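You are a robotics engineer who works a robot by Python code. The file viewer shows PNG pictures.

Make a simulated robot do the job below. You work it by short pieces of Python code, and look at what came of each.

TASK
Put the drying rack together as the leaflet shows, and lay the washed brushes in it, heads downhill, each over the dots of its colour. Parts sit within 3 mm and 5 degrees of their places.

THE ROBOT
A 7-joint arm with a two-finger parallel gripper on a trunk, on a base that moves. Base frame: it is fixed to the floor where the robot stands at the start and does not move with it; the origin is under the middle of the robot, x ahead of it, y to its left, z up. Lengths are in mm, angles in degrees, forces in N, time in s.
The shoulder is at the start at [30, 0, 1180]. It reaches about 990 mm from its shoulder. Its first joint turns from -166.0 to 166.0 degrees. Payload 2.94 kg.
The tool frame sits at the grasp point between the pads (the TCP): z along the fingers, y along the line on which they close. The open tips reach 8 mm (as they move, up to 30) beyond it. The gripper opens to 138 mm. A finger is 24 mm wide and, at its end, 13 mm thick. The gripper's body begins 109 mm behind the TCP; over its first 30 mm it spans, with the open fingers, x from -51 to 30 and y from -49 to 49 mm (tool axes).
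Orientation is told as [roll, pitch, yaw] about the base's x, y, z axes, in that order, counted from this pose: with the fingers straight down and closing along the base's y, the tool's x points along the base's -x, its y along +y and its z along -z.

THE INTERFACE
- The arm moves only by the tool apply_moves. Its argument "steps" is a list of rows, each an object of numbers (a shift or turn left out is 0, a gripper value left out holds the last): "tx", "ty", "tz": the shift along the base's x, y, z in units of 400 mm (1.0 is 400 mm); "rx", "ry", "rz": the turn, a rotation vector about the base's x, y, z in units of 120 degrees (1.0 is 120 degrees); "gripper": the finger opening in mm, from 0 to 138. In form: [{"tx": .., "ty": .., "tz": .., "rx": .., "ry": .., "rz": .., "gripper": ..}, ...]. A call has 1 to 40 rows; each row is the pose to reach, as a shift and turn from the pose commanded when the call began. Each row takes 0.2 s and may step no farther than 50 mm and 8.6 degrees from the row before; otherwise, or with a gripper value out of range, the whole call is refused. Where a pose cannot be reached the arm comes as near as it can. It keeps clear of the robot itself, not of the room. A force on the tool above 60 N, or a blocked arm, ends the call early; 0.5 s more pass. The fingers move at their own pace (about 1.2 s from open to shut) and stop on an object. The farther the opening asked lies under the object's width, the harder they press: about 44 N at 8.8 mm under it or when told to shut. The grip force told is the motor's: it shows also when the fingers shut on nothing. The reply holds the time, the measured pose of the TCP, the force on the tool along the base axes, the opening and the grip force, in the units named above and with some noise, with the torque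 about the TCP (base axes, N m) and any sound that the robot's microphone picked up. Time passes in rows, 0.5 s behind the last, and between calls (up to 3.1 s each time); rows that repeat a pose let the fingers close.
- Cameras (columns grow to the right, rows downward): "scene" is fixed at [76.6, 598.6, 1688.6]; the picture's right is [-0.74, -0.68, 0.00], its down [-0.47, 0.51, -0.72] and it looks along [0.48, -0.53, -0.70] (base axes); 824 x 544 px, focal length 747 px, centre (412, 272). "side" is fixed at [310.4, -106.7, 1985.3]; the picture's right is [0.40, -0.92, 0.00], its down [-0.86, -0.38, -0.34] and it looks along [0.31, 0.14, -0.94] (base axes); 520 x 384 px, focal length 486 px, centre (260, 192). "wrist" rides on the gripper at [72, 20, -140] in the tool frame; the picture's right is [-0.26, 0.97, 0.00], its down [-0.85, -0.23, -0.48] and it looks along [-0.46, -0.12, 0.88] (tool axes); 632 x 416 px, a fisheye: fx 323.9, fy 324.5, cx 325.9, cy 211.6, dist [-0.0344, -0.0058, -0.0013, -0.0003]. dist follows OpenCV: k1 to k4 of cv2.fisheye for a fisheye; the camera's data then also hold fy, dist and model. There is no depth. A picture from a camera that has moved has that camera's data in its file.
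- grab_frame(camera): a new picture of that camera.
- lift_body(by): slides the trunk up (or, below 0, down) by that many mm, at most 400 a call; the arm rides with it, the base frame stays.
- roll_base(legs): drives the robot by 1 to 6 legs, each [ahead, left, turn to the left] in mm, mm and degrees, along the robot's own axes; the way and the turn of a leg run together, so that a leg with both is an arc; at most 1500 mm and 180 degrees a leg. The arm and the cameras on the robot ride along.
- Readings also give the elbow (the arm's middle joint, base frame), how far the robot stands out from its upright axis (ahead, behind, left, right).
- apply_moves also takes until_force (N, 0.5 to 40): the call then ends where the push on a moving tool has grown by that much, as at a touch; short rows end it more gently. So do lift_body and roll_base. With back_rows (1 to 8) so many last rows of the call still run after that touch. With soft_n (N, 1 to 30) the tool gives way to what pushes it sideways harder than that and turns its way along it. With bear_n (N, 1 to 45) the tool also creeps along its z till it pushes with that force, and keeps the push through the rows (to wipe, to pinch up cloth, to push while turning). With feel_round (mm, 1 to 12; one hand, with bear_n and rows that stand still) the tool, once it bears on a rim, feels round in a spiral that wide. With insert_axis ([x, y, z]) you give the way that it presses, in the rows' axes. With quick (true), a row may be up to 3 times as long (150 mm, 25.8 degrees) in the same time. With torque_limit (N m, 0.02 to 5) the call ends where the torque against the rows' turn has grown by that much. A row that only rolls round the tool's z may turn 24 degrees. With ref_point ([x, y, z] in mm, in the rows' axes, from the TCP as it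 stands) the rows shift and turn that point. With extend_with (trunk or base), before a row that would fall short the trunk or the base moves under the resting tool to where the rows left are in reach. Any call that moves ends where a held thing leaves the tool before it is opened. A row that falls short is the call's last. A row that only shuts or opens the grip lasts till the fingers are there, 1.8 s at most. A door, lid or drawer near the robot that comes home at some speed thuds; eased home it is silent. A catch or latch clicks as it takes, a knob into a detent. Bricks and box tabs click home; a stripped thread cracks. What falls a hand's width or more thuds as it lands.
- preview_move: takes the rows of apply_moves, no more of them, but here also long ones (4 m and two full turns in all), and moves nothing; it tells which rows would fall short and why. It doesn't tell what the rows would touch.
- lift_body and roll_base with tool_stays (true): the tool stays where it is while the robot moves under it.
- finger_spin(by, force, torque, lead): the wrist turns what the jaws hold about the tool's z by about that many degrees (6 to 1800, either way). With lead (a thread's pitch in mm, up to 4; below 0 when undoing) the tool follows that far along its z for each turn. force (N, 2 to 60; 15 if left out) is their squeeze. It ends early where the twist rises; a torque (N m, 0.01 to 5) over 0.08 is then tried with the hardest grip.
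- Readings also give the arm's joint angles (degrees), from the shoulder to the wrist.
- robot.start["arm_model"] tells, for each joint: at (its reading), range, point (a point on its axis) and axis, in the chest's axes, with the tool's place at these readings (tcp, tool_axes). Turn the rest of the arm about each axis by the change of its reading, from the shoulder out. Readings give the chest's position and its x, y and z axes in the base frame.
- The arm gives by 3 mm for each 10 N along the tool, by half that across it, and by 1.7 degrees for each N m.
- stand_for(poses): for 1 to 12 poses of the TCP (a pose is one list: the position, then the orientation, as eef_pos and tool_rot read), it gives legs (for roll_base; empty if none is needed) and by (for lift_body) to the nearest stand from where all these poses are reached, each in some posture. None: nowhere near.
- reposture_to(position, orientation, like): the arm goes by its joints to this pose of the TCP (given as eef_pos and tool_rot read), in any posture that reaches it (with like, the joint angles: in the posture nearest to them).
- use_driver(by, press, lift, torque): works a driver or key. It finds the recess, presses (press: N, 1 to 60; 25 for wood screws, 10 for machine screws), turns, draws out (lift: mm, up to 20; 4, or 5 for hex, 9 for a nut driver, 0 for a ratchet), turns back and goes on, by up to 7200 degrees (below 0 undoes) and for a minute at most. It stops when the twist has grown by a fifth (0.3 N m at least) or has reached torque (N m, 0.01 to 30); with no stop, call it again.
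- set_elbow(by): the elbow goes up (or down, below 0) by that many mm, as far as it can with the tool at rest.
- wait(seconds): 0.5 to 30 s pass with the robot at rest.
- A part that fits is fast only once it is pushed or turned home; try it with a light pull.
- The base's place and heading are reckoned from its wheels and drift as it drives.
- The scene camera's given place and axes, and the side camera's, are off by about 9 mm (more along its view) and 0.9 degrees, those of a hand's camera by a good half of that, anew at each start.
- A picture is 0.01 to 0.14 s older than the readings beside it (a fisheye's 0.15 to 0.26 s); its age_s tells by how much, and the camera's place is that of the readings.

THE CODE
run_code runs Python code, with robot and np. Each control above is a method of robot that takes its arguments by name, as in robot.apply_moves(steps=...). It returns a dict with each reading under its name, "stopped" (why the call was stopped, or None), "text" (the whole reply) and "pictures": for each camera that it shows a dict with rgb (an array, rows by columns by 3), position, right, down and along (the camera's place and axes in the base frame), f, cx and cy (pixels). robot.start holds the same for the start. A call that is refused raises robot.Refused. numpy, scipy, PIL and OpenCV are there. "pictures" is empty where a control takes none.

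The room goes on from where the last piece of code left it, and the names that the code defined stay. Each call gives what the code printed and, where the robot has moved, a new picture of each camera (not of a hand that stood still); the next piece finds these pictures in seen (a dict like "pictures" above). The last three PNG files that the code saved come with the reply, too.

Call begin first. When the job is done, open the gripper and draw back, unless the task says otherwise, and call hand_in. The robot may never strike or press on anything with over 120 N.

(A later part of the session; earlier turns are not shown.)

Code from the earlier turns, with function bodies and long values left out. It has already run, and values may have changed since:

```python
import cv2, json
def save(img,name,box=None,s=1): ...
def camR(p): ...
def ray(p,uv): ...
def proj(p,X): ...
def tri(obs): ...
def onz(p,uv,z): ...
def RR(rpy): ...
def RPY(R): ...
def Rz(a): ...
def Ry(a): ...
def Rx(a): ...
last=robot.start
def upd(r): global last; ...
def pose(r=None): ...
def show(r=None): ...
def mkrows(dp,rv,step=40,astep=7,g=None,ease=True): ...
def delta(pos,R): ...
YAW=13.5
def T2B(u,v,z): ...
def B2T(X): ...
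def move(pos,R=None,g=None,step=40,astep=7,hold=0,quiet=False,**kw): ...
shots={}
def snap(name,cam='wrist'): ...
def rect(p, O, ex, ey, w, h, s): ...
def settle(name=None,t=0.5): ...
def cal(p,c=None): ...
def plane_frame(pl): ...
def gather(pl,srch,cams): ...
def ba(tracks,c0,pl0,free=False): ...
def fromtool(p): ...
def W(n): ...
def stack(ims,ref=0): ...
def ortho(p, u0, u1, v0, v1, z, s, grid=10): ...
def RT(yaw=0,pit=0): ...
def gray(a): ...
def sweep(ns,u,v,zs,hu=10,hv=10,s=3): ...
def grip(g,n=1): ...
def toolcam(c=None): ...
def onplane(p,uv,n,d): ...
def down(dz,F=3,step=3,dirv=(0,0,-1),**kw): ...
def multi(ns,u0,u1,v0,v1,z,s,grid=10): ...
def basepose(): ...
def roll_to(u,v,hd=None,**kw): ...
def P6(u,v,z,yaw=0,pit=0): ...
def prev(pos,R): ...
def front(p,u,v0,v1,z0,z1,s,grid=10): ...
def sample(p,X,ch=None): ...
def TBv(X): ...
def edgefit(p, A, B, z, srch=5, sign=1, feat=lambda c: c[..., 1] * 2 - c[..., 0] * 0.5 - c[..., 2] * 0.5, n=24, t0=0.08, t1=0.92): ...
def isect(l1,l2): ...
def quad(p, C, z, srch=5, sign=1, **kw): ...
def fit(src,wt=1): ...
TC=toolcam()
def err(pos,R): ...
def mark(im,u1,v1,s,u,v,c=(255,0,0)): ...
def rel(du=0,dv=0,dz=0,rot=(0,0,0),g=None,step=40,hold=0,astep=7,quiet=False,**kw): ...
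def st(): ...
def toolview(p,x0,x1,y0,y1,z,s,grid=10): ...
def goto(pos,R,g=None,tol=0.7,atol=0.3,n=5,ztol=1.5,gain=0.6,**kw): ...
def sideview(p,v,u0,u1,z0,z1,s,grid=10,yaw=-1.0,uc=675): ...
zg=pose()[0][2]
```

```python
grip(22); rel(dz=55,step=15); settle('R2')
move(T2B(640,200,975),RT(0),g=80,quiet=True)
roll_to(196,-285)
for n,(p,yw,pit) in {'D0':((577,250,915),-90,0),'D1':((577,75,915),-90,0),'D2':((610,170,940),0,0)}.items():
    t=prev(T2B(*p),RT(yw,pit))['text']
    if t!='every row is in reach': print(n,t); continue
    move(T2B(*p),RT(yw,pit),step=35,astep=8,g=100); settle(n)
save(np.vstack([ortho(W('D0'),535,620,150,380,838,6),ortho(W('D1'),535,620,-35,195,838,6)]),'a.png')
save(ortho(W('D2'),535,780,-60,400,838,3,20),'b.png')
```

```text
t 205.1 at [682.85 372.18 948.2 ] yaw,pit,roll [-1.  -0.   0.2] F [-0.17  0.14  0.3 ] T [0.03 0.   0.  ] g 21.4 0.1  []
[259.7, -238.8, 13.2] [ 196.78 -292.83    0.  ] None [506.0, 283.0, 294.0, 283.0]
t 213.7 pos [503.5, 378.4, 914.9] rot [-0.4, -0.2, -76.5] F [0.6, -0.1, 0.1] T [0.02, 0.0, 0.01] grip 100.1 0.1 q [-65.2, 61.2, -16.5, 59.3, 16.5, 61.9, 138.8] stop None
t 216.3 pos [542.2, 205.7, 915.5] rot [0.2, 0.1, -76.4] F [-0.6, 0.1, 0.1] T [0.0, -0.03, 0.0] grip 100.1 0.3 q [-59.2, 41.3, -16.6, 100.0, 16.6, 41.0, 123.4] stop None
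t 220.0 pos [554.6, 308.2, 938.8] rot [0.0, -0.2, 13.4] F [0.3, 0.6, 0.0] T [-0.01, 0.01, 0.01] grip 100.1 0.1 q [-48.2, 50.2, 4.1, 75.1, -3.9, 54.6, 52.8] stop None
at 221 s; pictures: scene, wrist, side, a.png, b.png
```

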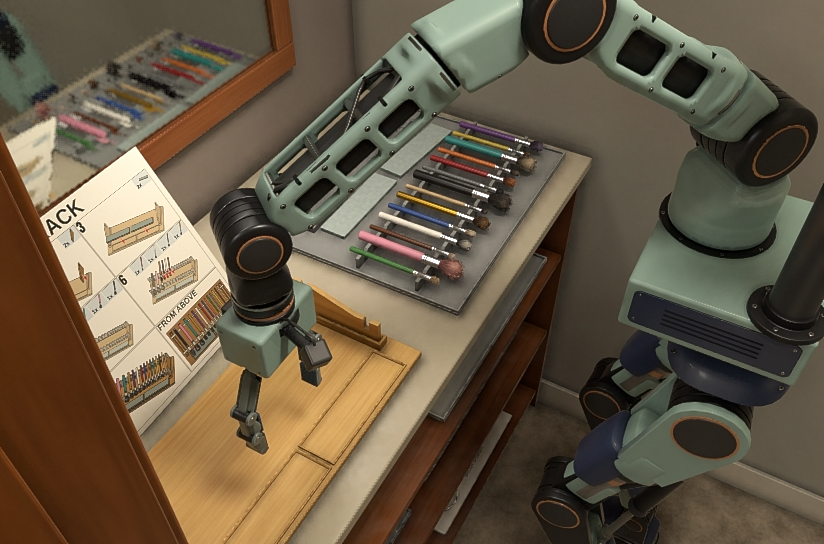

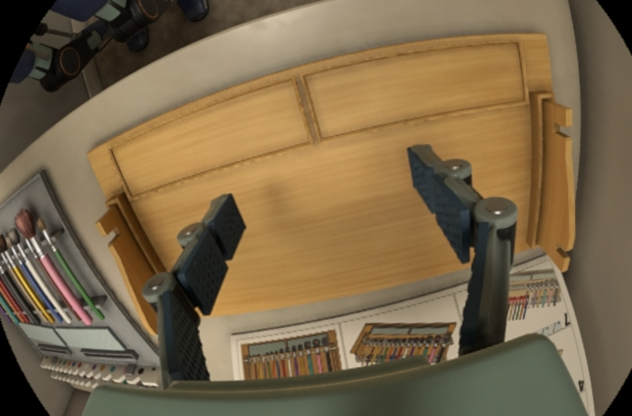

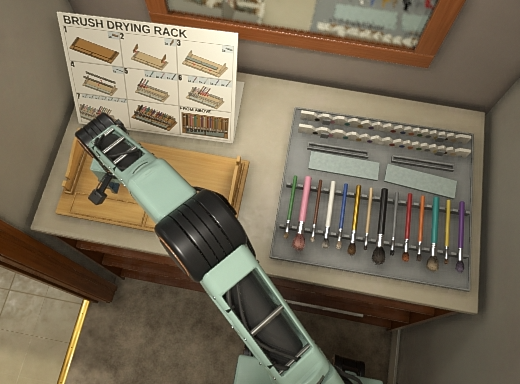

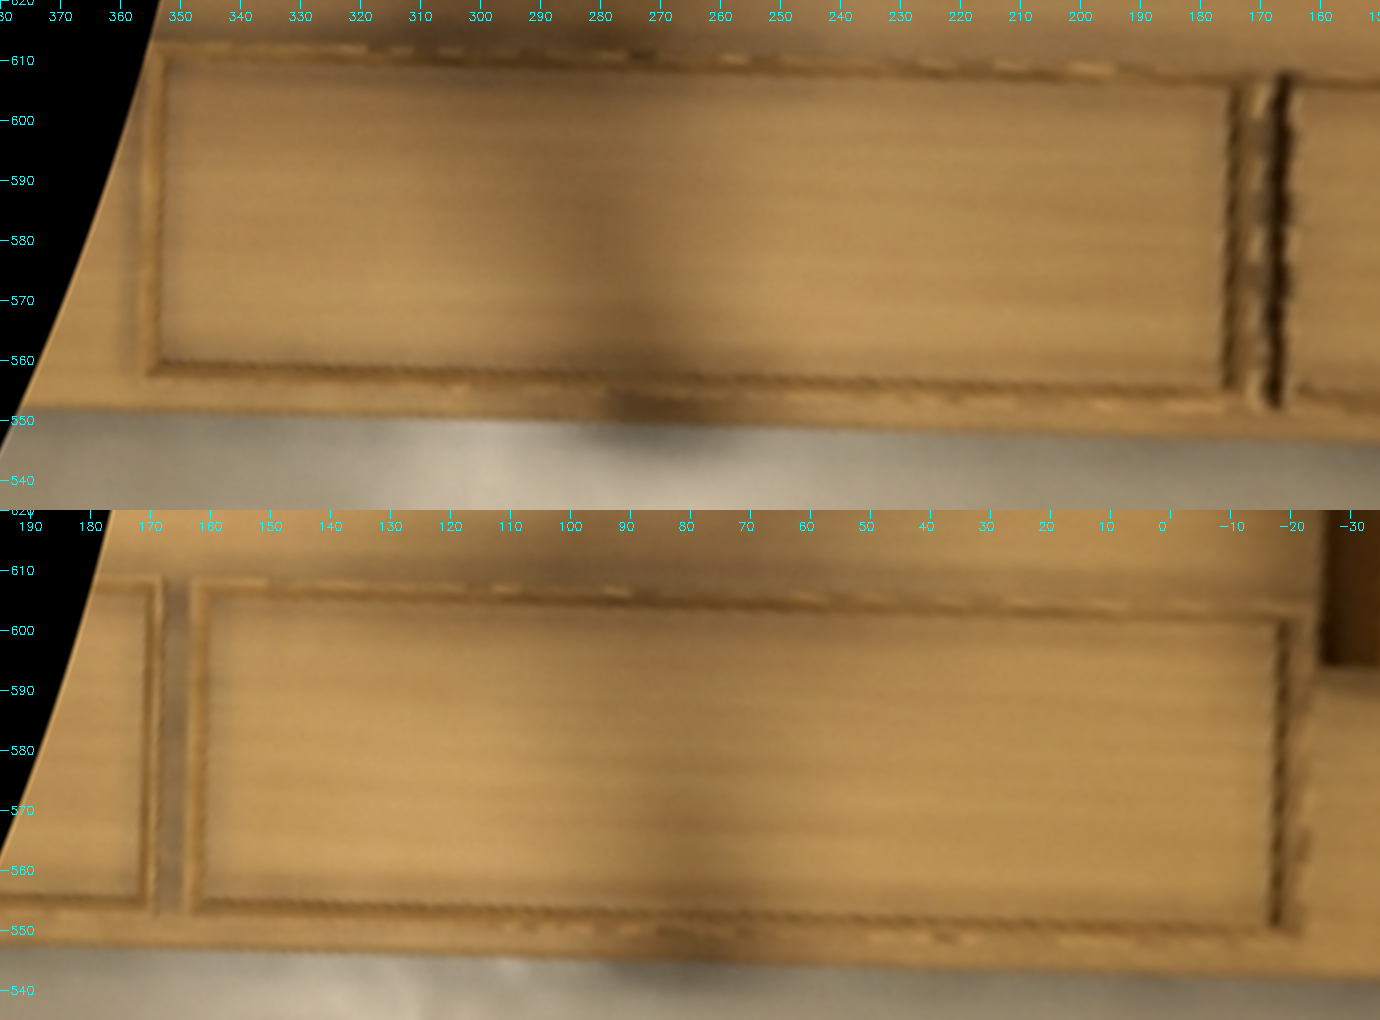

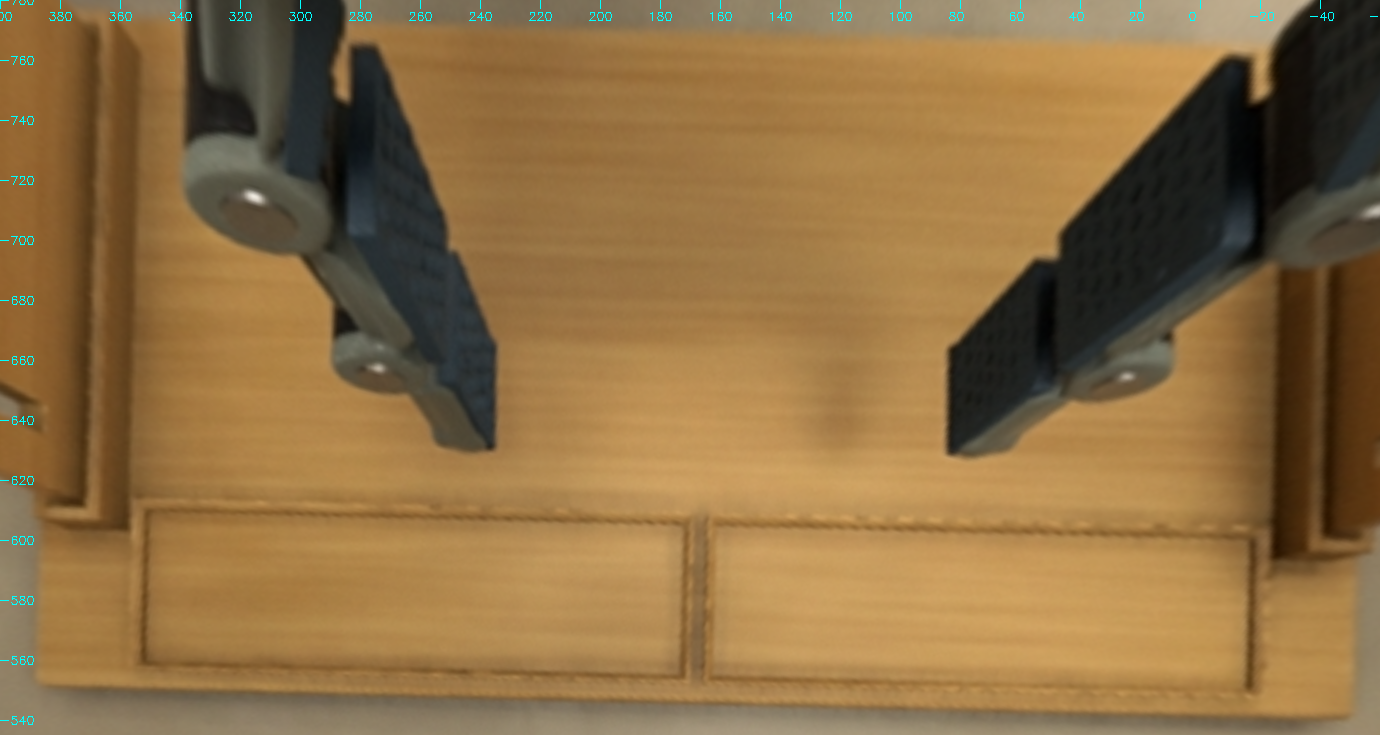

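```python
def fingerview(p,x,y0,y1,z0,z1,s):
    q=dict(TC); q['rgb']=p['rgb']
    im=rect(q,np.array([x,y0,z0]),np.array([0,1.,0]),np.array([0,0,1.]),y1-y0,z1-z0,s).copy()
    im=np.clip(im*1.5,0,255).astype(np.uint8)
    for y in range(y0,y1,10):
        k=int((y-y0)*s); cv2.line(im,(k,0),(k,im.shape[0]),(0,160,160),1); cv2.putText(im,str(y),(k+2,12),0,0.4,(0,255,255),1)
    for z in range(z0,z1,10):
        k=int((z-z0)*s); cv2.line(im,(0,k),(im.shape[1],k),(0,160,160),1); cv2.putText(im,str(z),(2,k+12),0,0.4,(0,255,255),1)
    return im
save(np.hstack([fingerview(shots['G60'],12,-70,70,-70,40,5),fingerview(shots['G15'],12,-70,70,-70,40,5)]),'a.png')
move(T2B(700,-100,975),RT(-45),quiet=True)
for n,(p,yw,pit) in {'E0':((790,-380,925),-90,0),'E1':((770,-490,925),-90,0),'E2':((730,-490,925),-90,0)}.items():
    move(T2B(*p),RT(yw,pit),step=35,astep=8,g=100); settle(n)
save(ortho(W('E0'),730,860,-520,-300,835,6),'b.png')
save(np.vstack([ortho(W('E1'),730,860,-610,-400,835,6),ortho(W('E2'),720,770,-610,-400,850,6)]),'c.png')
```

```text
t 225.6 pos [857.8, -183.7, 922.3] rot [-0.2, -0.2, -76.3] F [0.5, -0.1, -0.7] T [0.04, -0.02, 0.01] grip 100.1 0.1 q [-3.9, 48.8, -18.1, 83.9, 17.4, 50.3, 69.9] stop None
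t 227.7 pos [862.3, -297.2, 924.7] rot [-0.3, 0.3, -76.7] F [0.4, -0.1, 0.8] T [0.02, 0.03, 0.0] grip 100.1 0.0 q [7.9, 49.3, -18.1, 81.9, 17.7, 52.0, 58.7] stop None
t 229.4 pos [825.6, -306.9, 926.3] rot [0.5, 0.1, -76.3] F [0.5, 0.5, 0.1] T [-0.01, 0.02, 0.0] grip 100.1 0.0 q [8.3, 44.1, -18.0, 92.1, 17.7, 46.1, 55.6] stop None
at 230 s; pictures: scene, wrist, side, a.png, b.png, c.png
```

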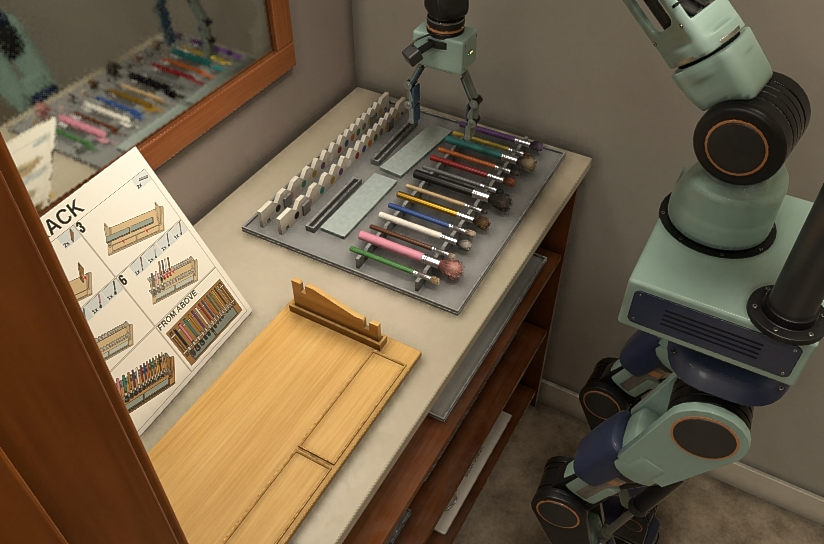

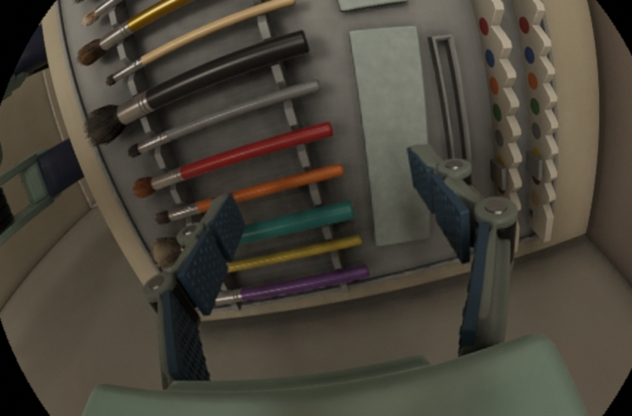

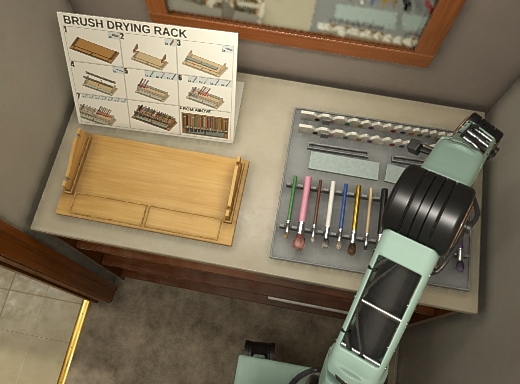

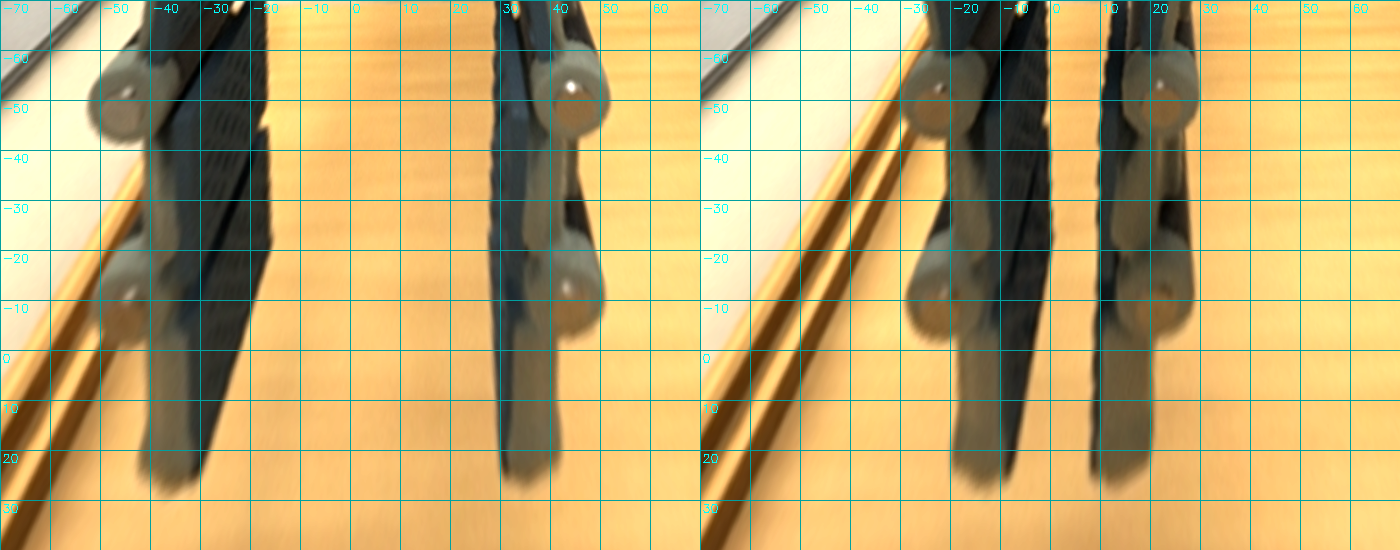

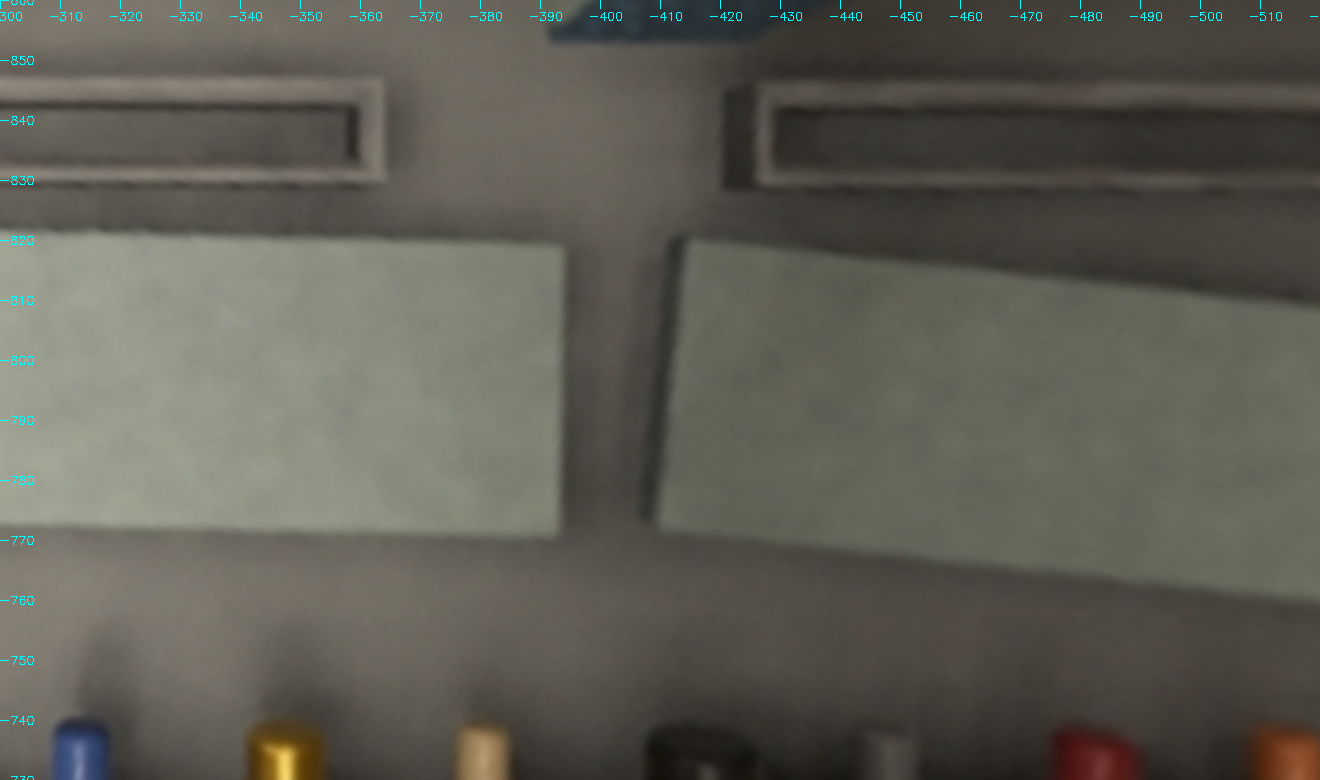

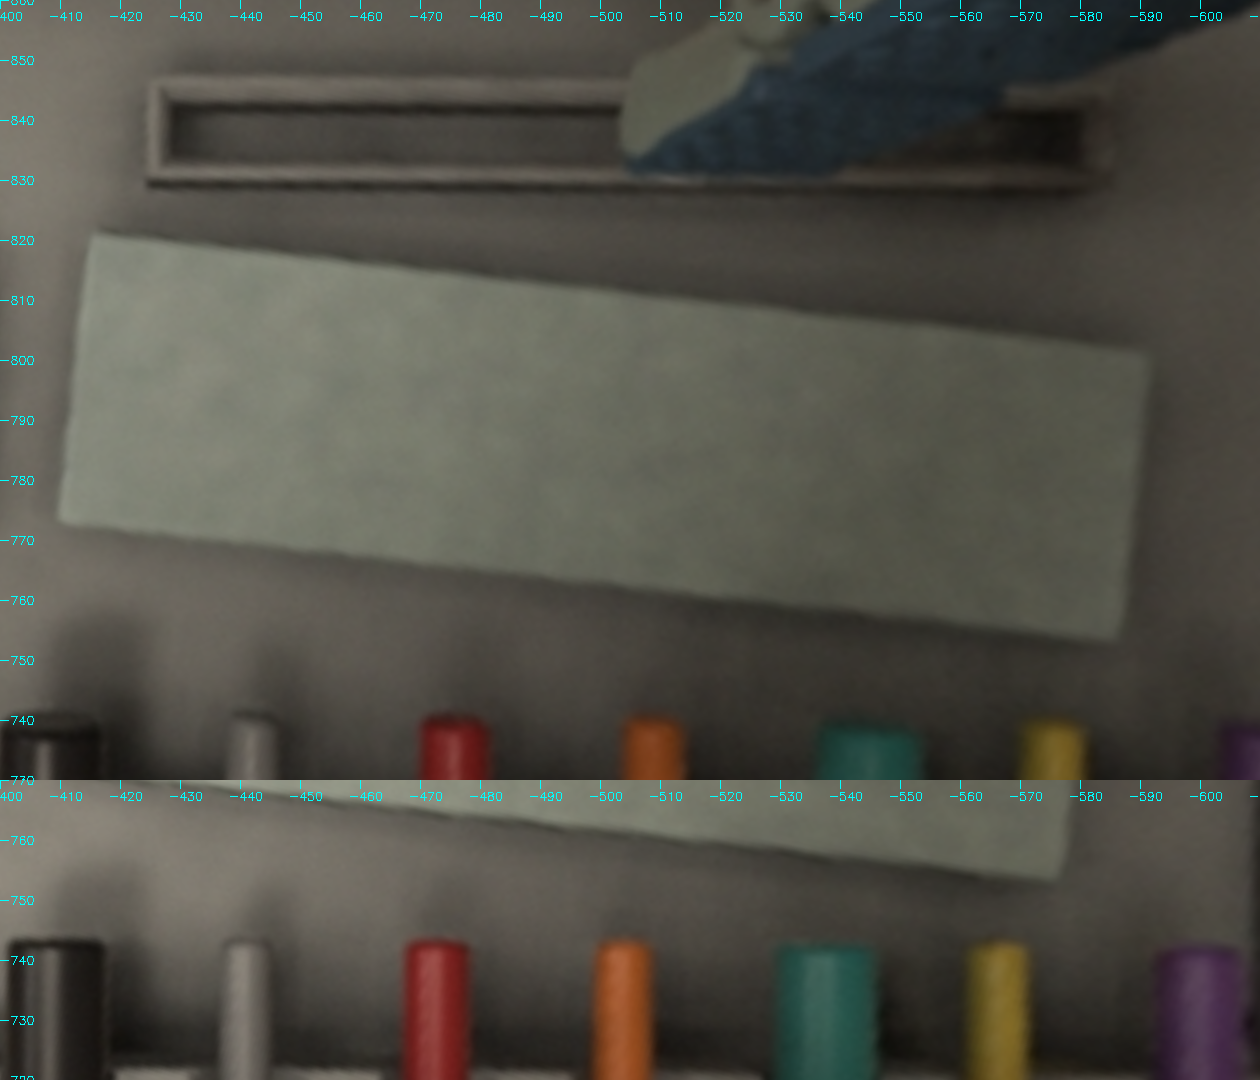

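```python
move(T2B(790,-300,935),RT(-90),g=53.5,quiet=True)
goto(T2B(790,-182,875),RT(-90),step=25)
rel(dz=-26,step=1.0,until_force=3); settle(); st(); zfloor=pose()[0][2]
rel(dz=50,step=15)
move(T2B(786.3,-510,920),RT(-96.5),quiet=True)
goto(T2B(786.3,-510,893),RT(-96.5),step=12); settle('h')
C2=[(753,-586),(801,-591.5),(821.5,-415),(773,-409.5)]
q=np.array(quad(W('h'),C2,835,4,t0=.05,t1=.5),dtype=object); print(q)
t=B2T(pose()[0])
save(mark(ortho(W('h'),730,850,-600,-400,835,6),850,-400,6,t[0],t[1]),'a.png')
```

```text
n 4 t 237.4 at [ 788.82 -182.8   874.8 ] yaw,pit,roll [-90.    0.   -0.2] F [0.53 0.48 0.07] T [ 0.02 -0.   -0.01] g 53.5 0.3  []
t 242.4 at [ 790.39 -181.42  856.6 ] yaw,pit,roll [-90.    0.    0.2] F [0.48 0.3  0.6 ] T [ 0.03 -0.02 -0.01] g 53.5 0.1 stopped in row 22: the force on the tool changed by as much as was asked; the commanded pose now lies on the row's line, as far along as the tool got []
t 242.9 at [ 790.48 -181.45  856.7 ] yaw,pit,roll [-90.    0.    0.2] F [-0.19 -0.06  0.48] T [-0.   -0.01  0.01] g 53.5 0.2  []
t 244.4 at [ 789.14 -183.18  906.9 ] yaw,pit,roll [-90.    0.1   0.2] F [-0.04 -0.61  0.2 ] T [-0.01  0.02  0.  ] g 53.5 0.0  []
n 1 t 249.0 at [ 786.64 -509.72  894.3 ] yaw,pit,roll [-96.5   -0.1   -0.01] F [-0.19  0.49  0.28] T [-0.01  0.02  0.01] g 53.5 0.2  []
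[[753.2792580926872 -588.0669050692394]
 [802.8107072722072 -593.4609730489235]
 [822.031353924872 -413.7954354930175]
 [773.3216875307452 -408.5634604329868]]
at 250 s; pictures: scene, wrist, side, a.png
```

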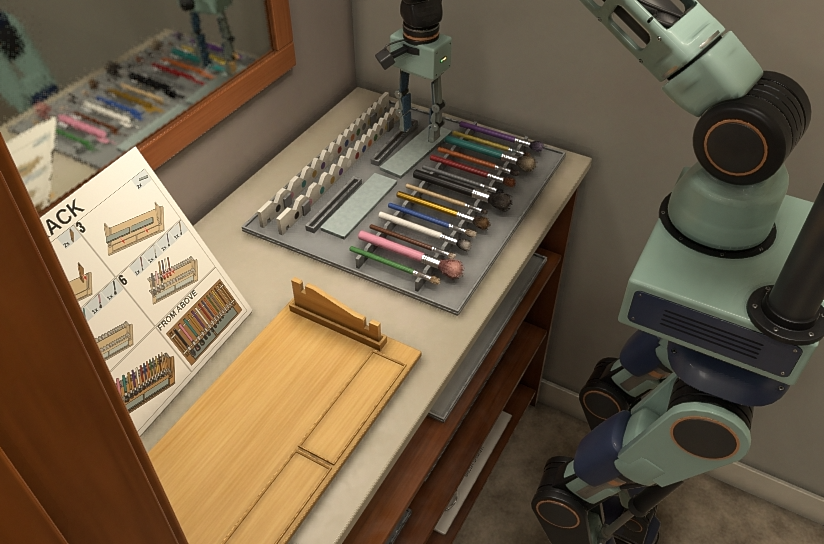

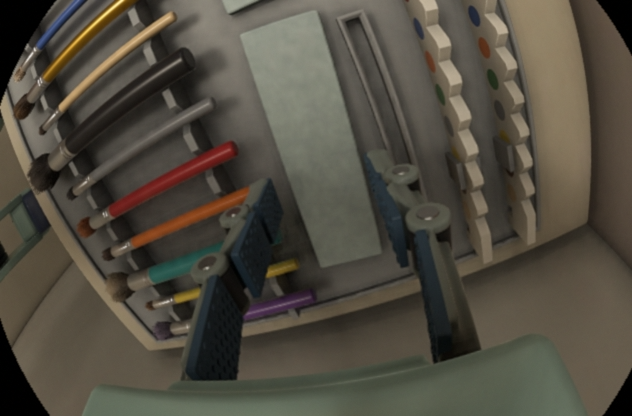

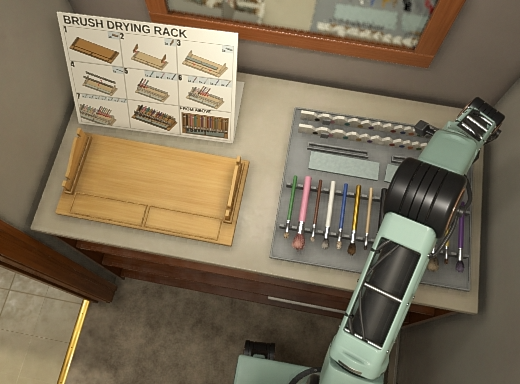

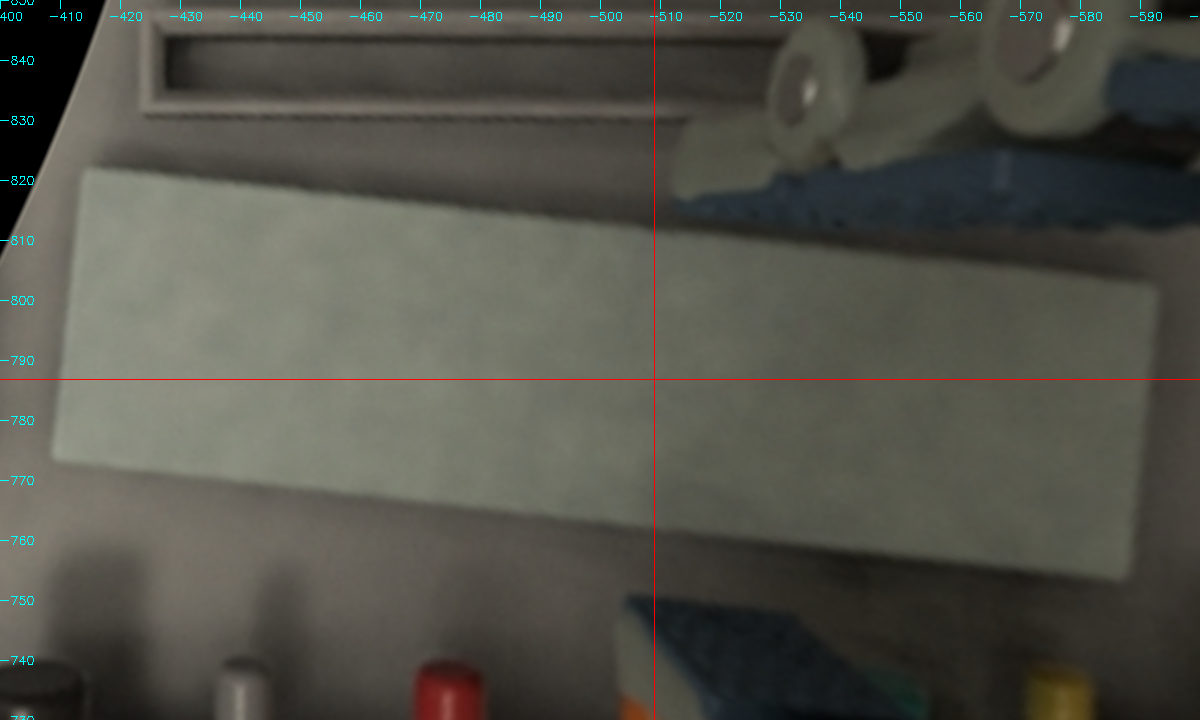

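```python
rel(dz=-10,step=2,until_force=2.5); rel(dz=-10,step=2,until_force=2.5); settle('h'); st()
save(shots['h']['rgb'],'a.png',(170,80,480,300),4)
```

```text
t 251.3 at [ 786.74 -510.16  882.9 ] yaw,pit,roll [-96.5   -0.2   -0.02] F [-0.1   0.02 -0.1 ] T [-0.03 -0.    0.  ] g 53.5 0.1  []
t 253.0 at [ 786.5  -509.48  873.2 ] yaw,pit,roll [-96.5   -0.11   0.09] F [ 0.83 -0.4  -0.2 ] T [-0.01 -0.02  0.  ] g 53.5 0.0  []
t 253.5 at [ 786.5  -509.48  873.2 ] yaw,pit,roll [-96.5   -0.1   -0.01] F [-0.13 -0.41 -0.27] T [ 0.    0.   -0.01] g 53.5 0.6  []
at 254 s; pictures: scene, wrist, side, a.png
```

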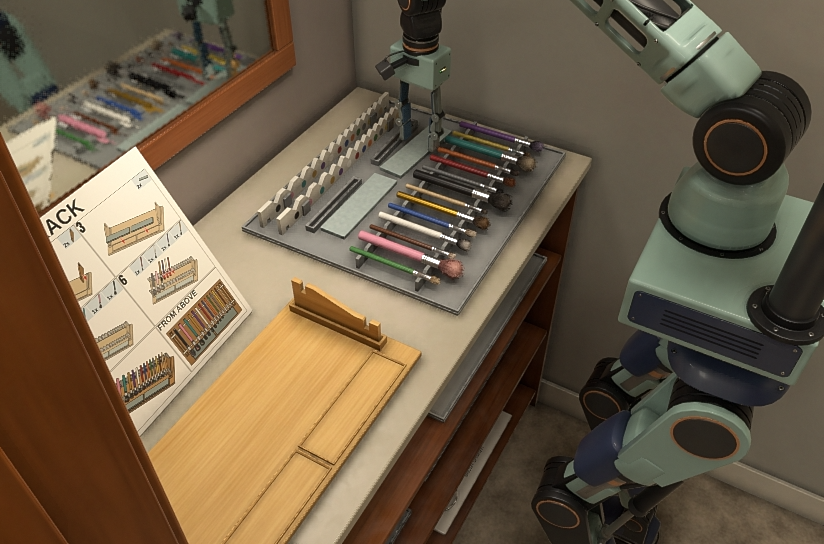

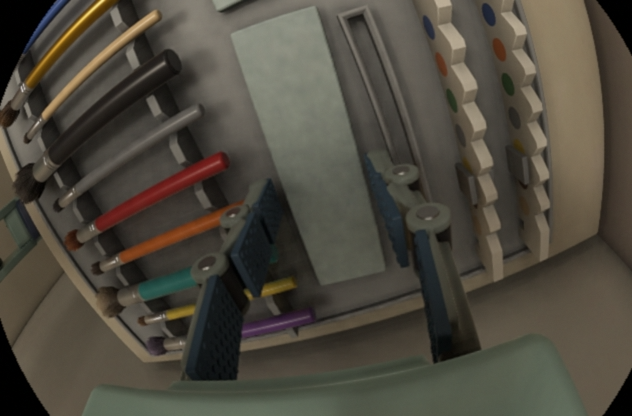

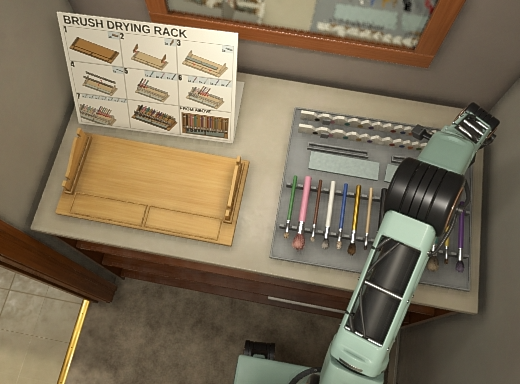

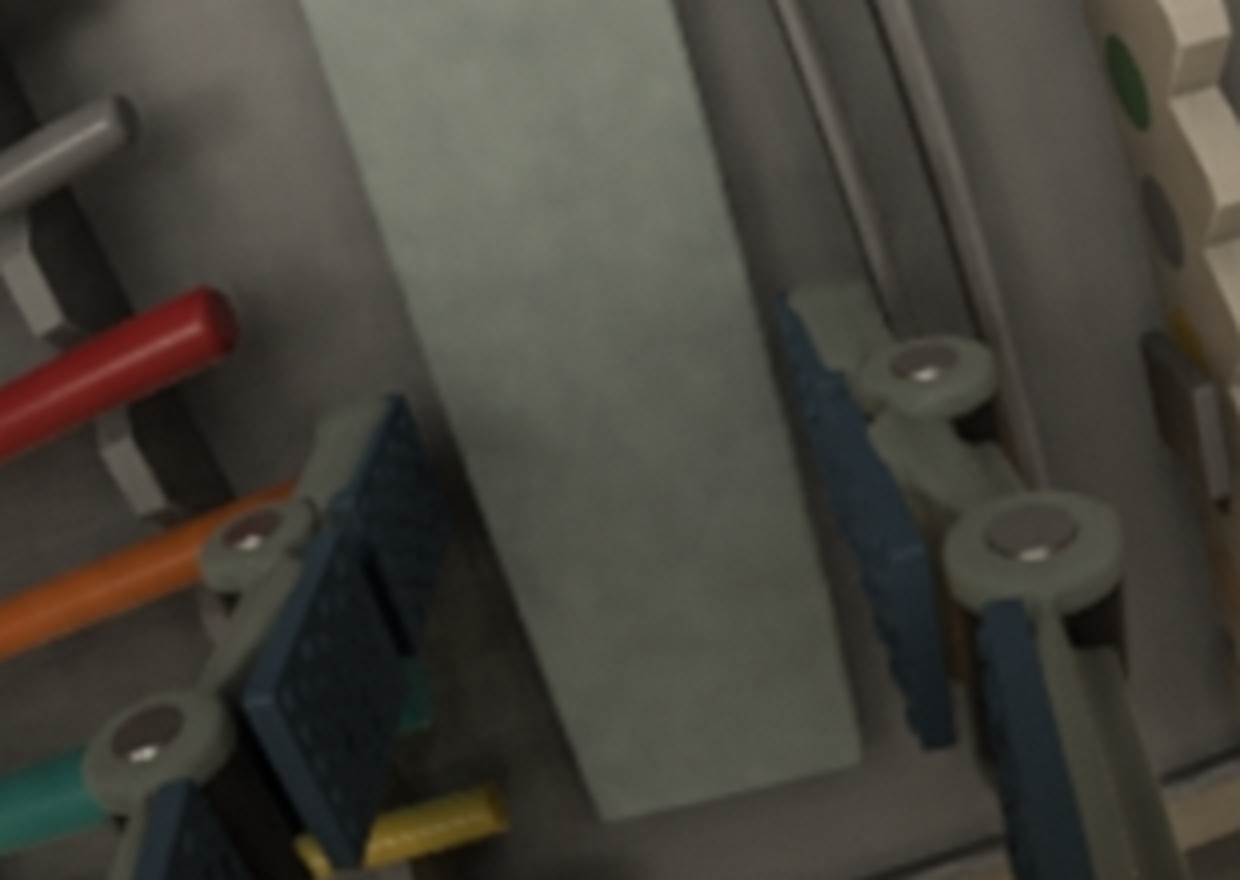

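```python
rel(dz=-10,step=1.5,until_force=2.5)
if not last['stopped']: rel(dz=857.8-pose()[0][2],step=1,until_force=2.5)
settle('h'); st()
if pose()[0][2]<859.3:
    grip(45); settle('g'); st()
save(seen['wrist']['rgb'] if 0 else shots['g']['rgb'],'a.png',(170,80,480,300),4)
```

```text
t 255.5 at [ 786.99 -510.42  862.3 ] yaw,pit,roll [-96.5   -0.2   -0.02] F [-0.71  0.89 -0.3 ] T [-0.02  0.04  0.04] g 53.5 0.0  []
t 257.1 at [ 786.96 -510.11  859.1 ] yaw,pit,roll [-96.5   -0.1   -0.01] F [-0.02 -0.51  0.8 ] T [-0.02 -0.01  0.01] g 53.5 0.1  []
t 257.6 at [ 785.39 -510.66  858.  ] yaw,pit,roll [-96.5   -0.1   -0.01] F [ 0.25 -0.01  0.18] T [0.02 0.01 0.  ] g 53.5 0.0  []
t 258.8 at [ 785.29 -510.63  858.2 ] yaw,pit,roll [-96.5   -0.1   -0.01] F [0.02 0.09 0.17] T [-0.07  0.03 -0.02] g 49.7 19.8  []
at 259 s; pictures: scene, wrist, side, a.png
```

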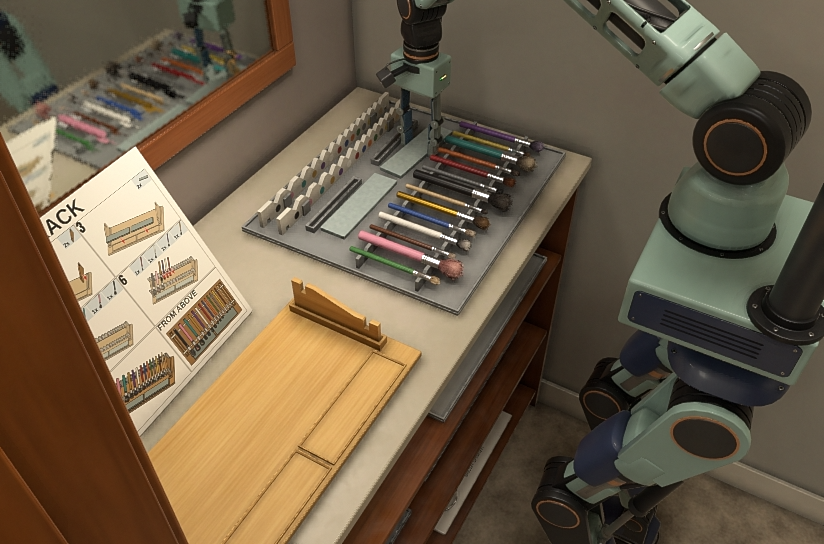

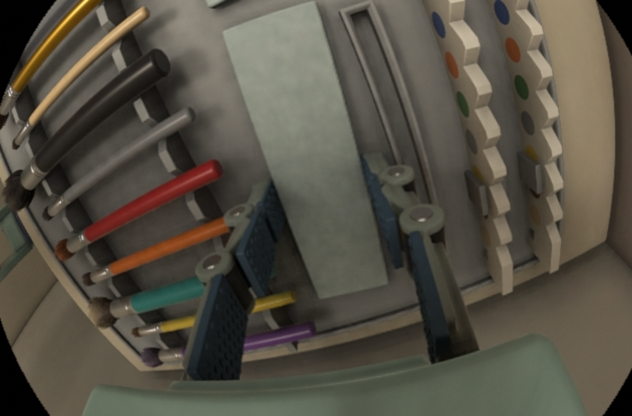

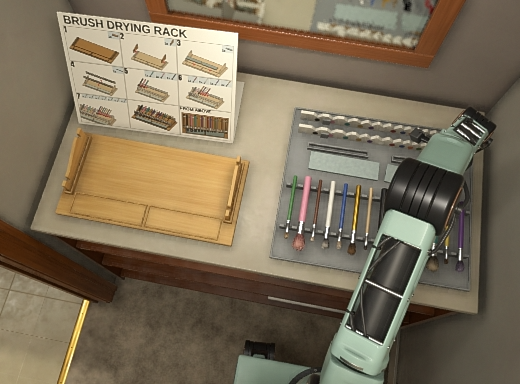

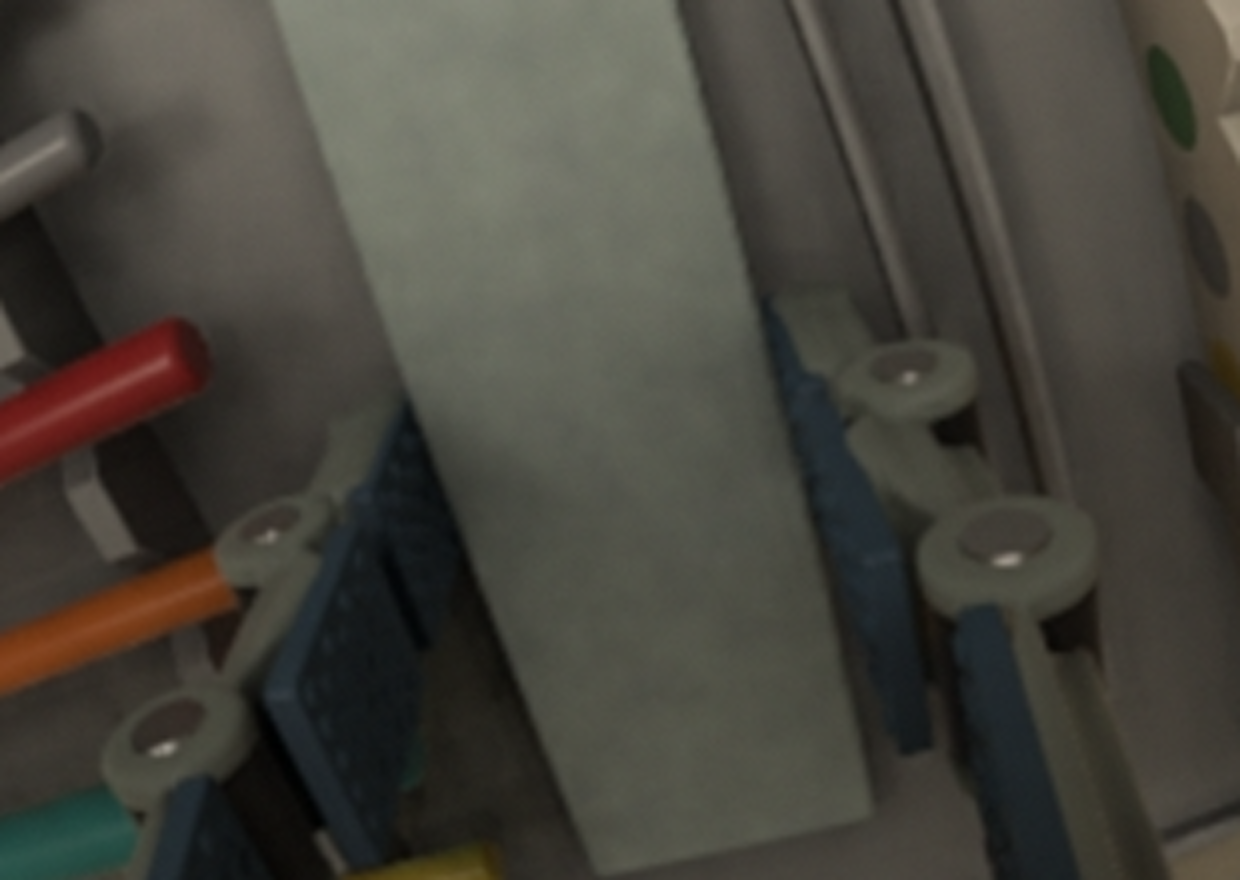

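```python
rel(du=1,dz=8,step=2); settle('h'); st()
rel(dz=50,step=8); settle('h'); st()
def toolquad(p,C,z,srch=5,**kw):
    # fit a quad in the tool frame: fake a camera whose base frame is the tool frame (y flipped so that it is right-handed from above)
    q=dict(TC); q['rgb']=p['rgb']; M=Rz(YAW)@np.diag([1.,-1,-1])
    for k in('position','right','down','along'): q[k]=M@TC[k]
    Q=quad(q,[(x,-y) for x,y in C],-z,srch,**kw)
    return np.array([(c[0],-c[1]) if c is not None else (np.nan,np.nan) for c in Q])
CT=[(100,25),(100,-25),(-80,-25),(-80,25)]
for n in('g','h'): print(n,toolquad(shots[n],CT,23.5).ravel())
save(np.vstack([toolview(shots[n],-100,110,-40,40,23.5,6) for n in 'gh']),'a.png')
```

```text
t 260.3 at [ 788.72 -511.35  866.4 ] yaw,pit,roll [-96.5   -0.1   -0.01] F [ 0.56 -0.24 -0.6 ] T [0.04 0.   0.03] g 49.7 19.5  []
t 260.8 at [ 787.28 -510.49  865.9 ] yaw,pit,roll [-96.5   -0.1   -0.01] F [ 0.31 -0.04 -0.71] T [-0.01  0.01  0.03] g 49.7 19.7  []
t 263.0 at [ 787.42 -510.32  917.5 ] yaw,pit,roll [-96.5   -0.2   -0.02] F [-0.26 -0.66 -0.8 ] T [-0.01 -0.02 -0.01] g 49.7 19.7  []
t 263.5 at [ 787.33 -510.3   917.1 ] yaw,pit,roll [-96.5   -0.1   -0.01] F [ 0.08  0.   -0.81] T [-0.04  0.02  0.  ] g 49.7 19.4  []
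g [ 98.67  24.05  98.79 -24.82 -82.01 -25.74 -81.89  24.24]
h [ 98.93  24.34  98.91 -25.01 -84.79 -25.73 -81.65  24.05]
at 263 s; pictures: scene, wrist, side, a.png
```

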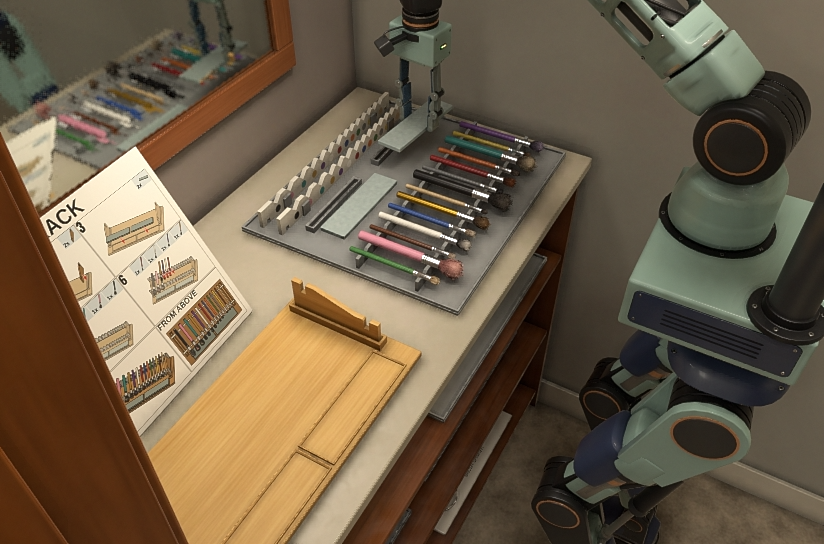

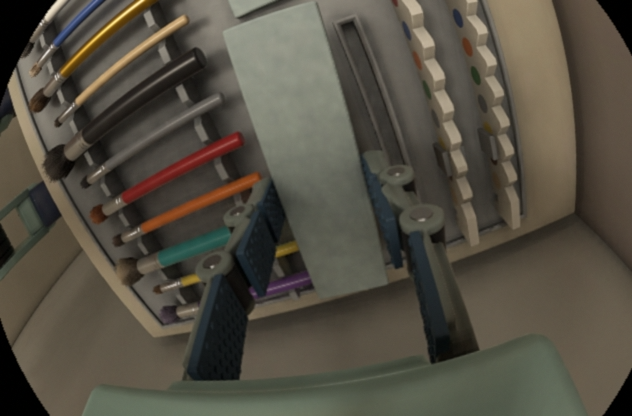

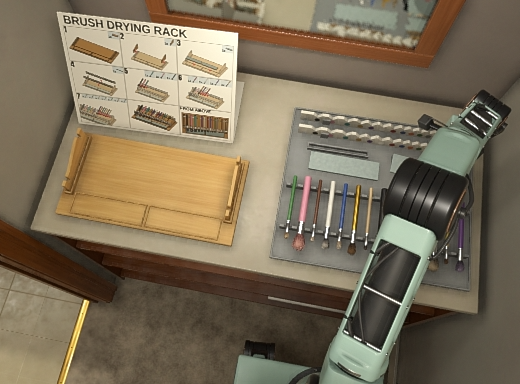

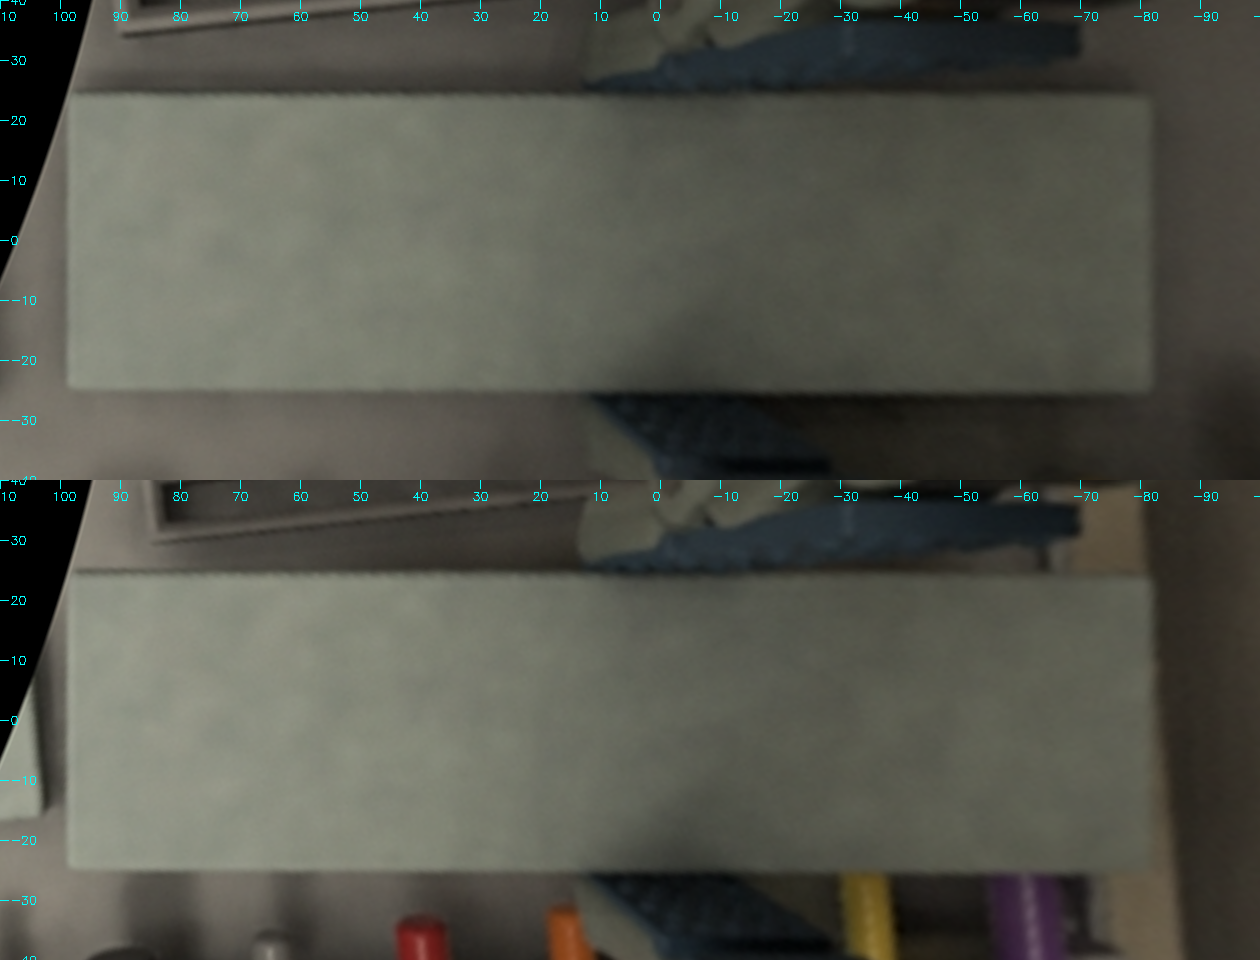

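```python
rel(dz=55,step=25,quiet=True)
move(T2B(579,62.4,965),RT(-91.3),step=30,quiet=True)
move(T2B(579,62.4,900),RT(-91.3),step=20,quiet=True); settle('h1')
goto(T2B(579,62.4,874),RT(-91.3),step=8); settle('h'); st()
print(toolquad(shots['h'],CT,23.5).ravel())
save(np.vstack([ortho(W('h1'),535,620,-35,195,835.5,6),ortho(W('h'),535,620,-35,195,835.5,6)]),'a.png')
```

```text
n 0 t 273.4 at [578.93  63.1  874.3 ] yaw,pit,roll [-91.2   0.2   0. ] F [ 0.36  0.63 -1.7 ] T [-0.02  0.01  0.02] g 49.7 19.8  []
t 273.9 at [578.8   63.43 874.2 ] yaw,pit,roll [-91.2    0.4    0.01] F [-0.56 -0.2  -0.71] T [-0.04 -0.03  0.02] g 49.7 19.9  []
[ 98.82  24.95  98.47 -24.71 -81.55 -25.11 -82.22  24.4 ]
at 274 s; pictures: scene, wrist, side, a.png
```

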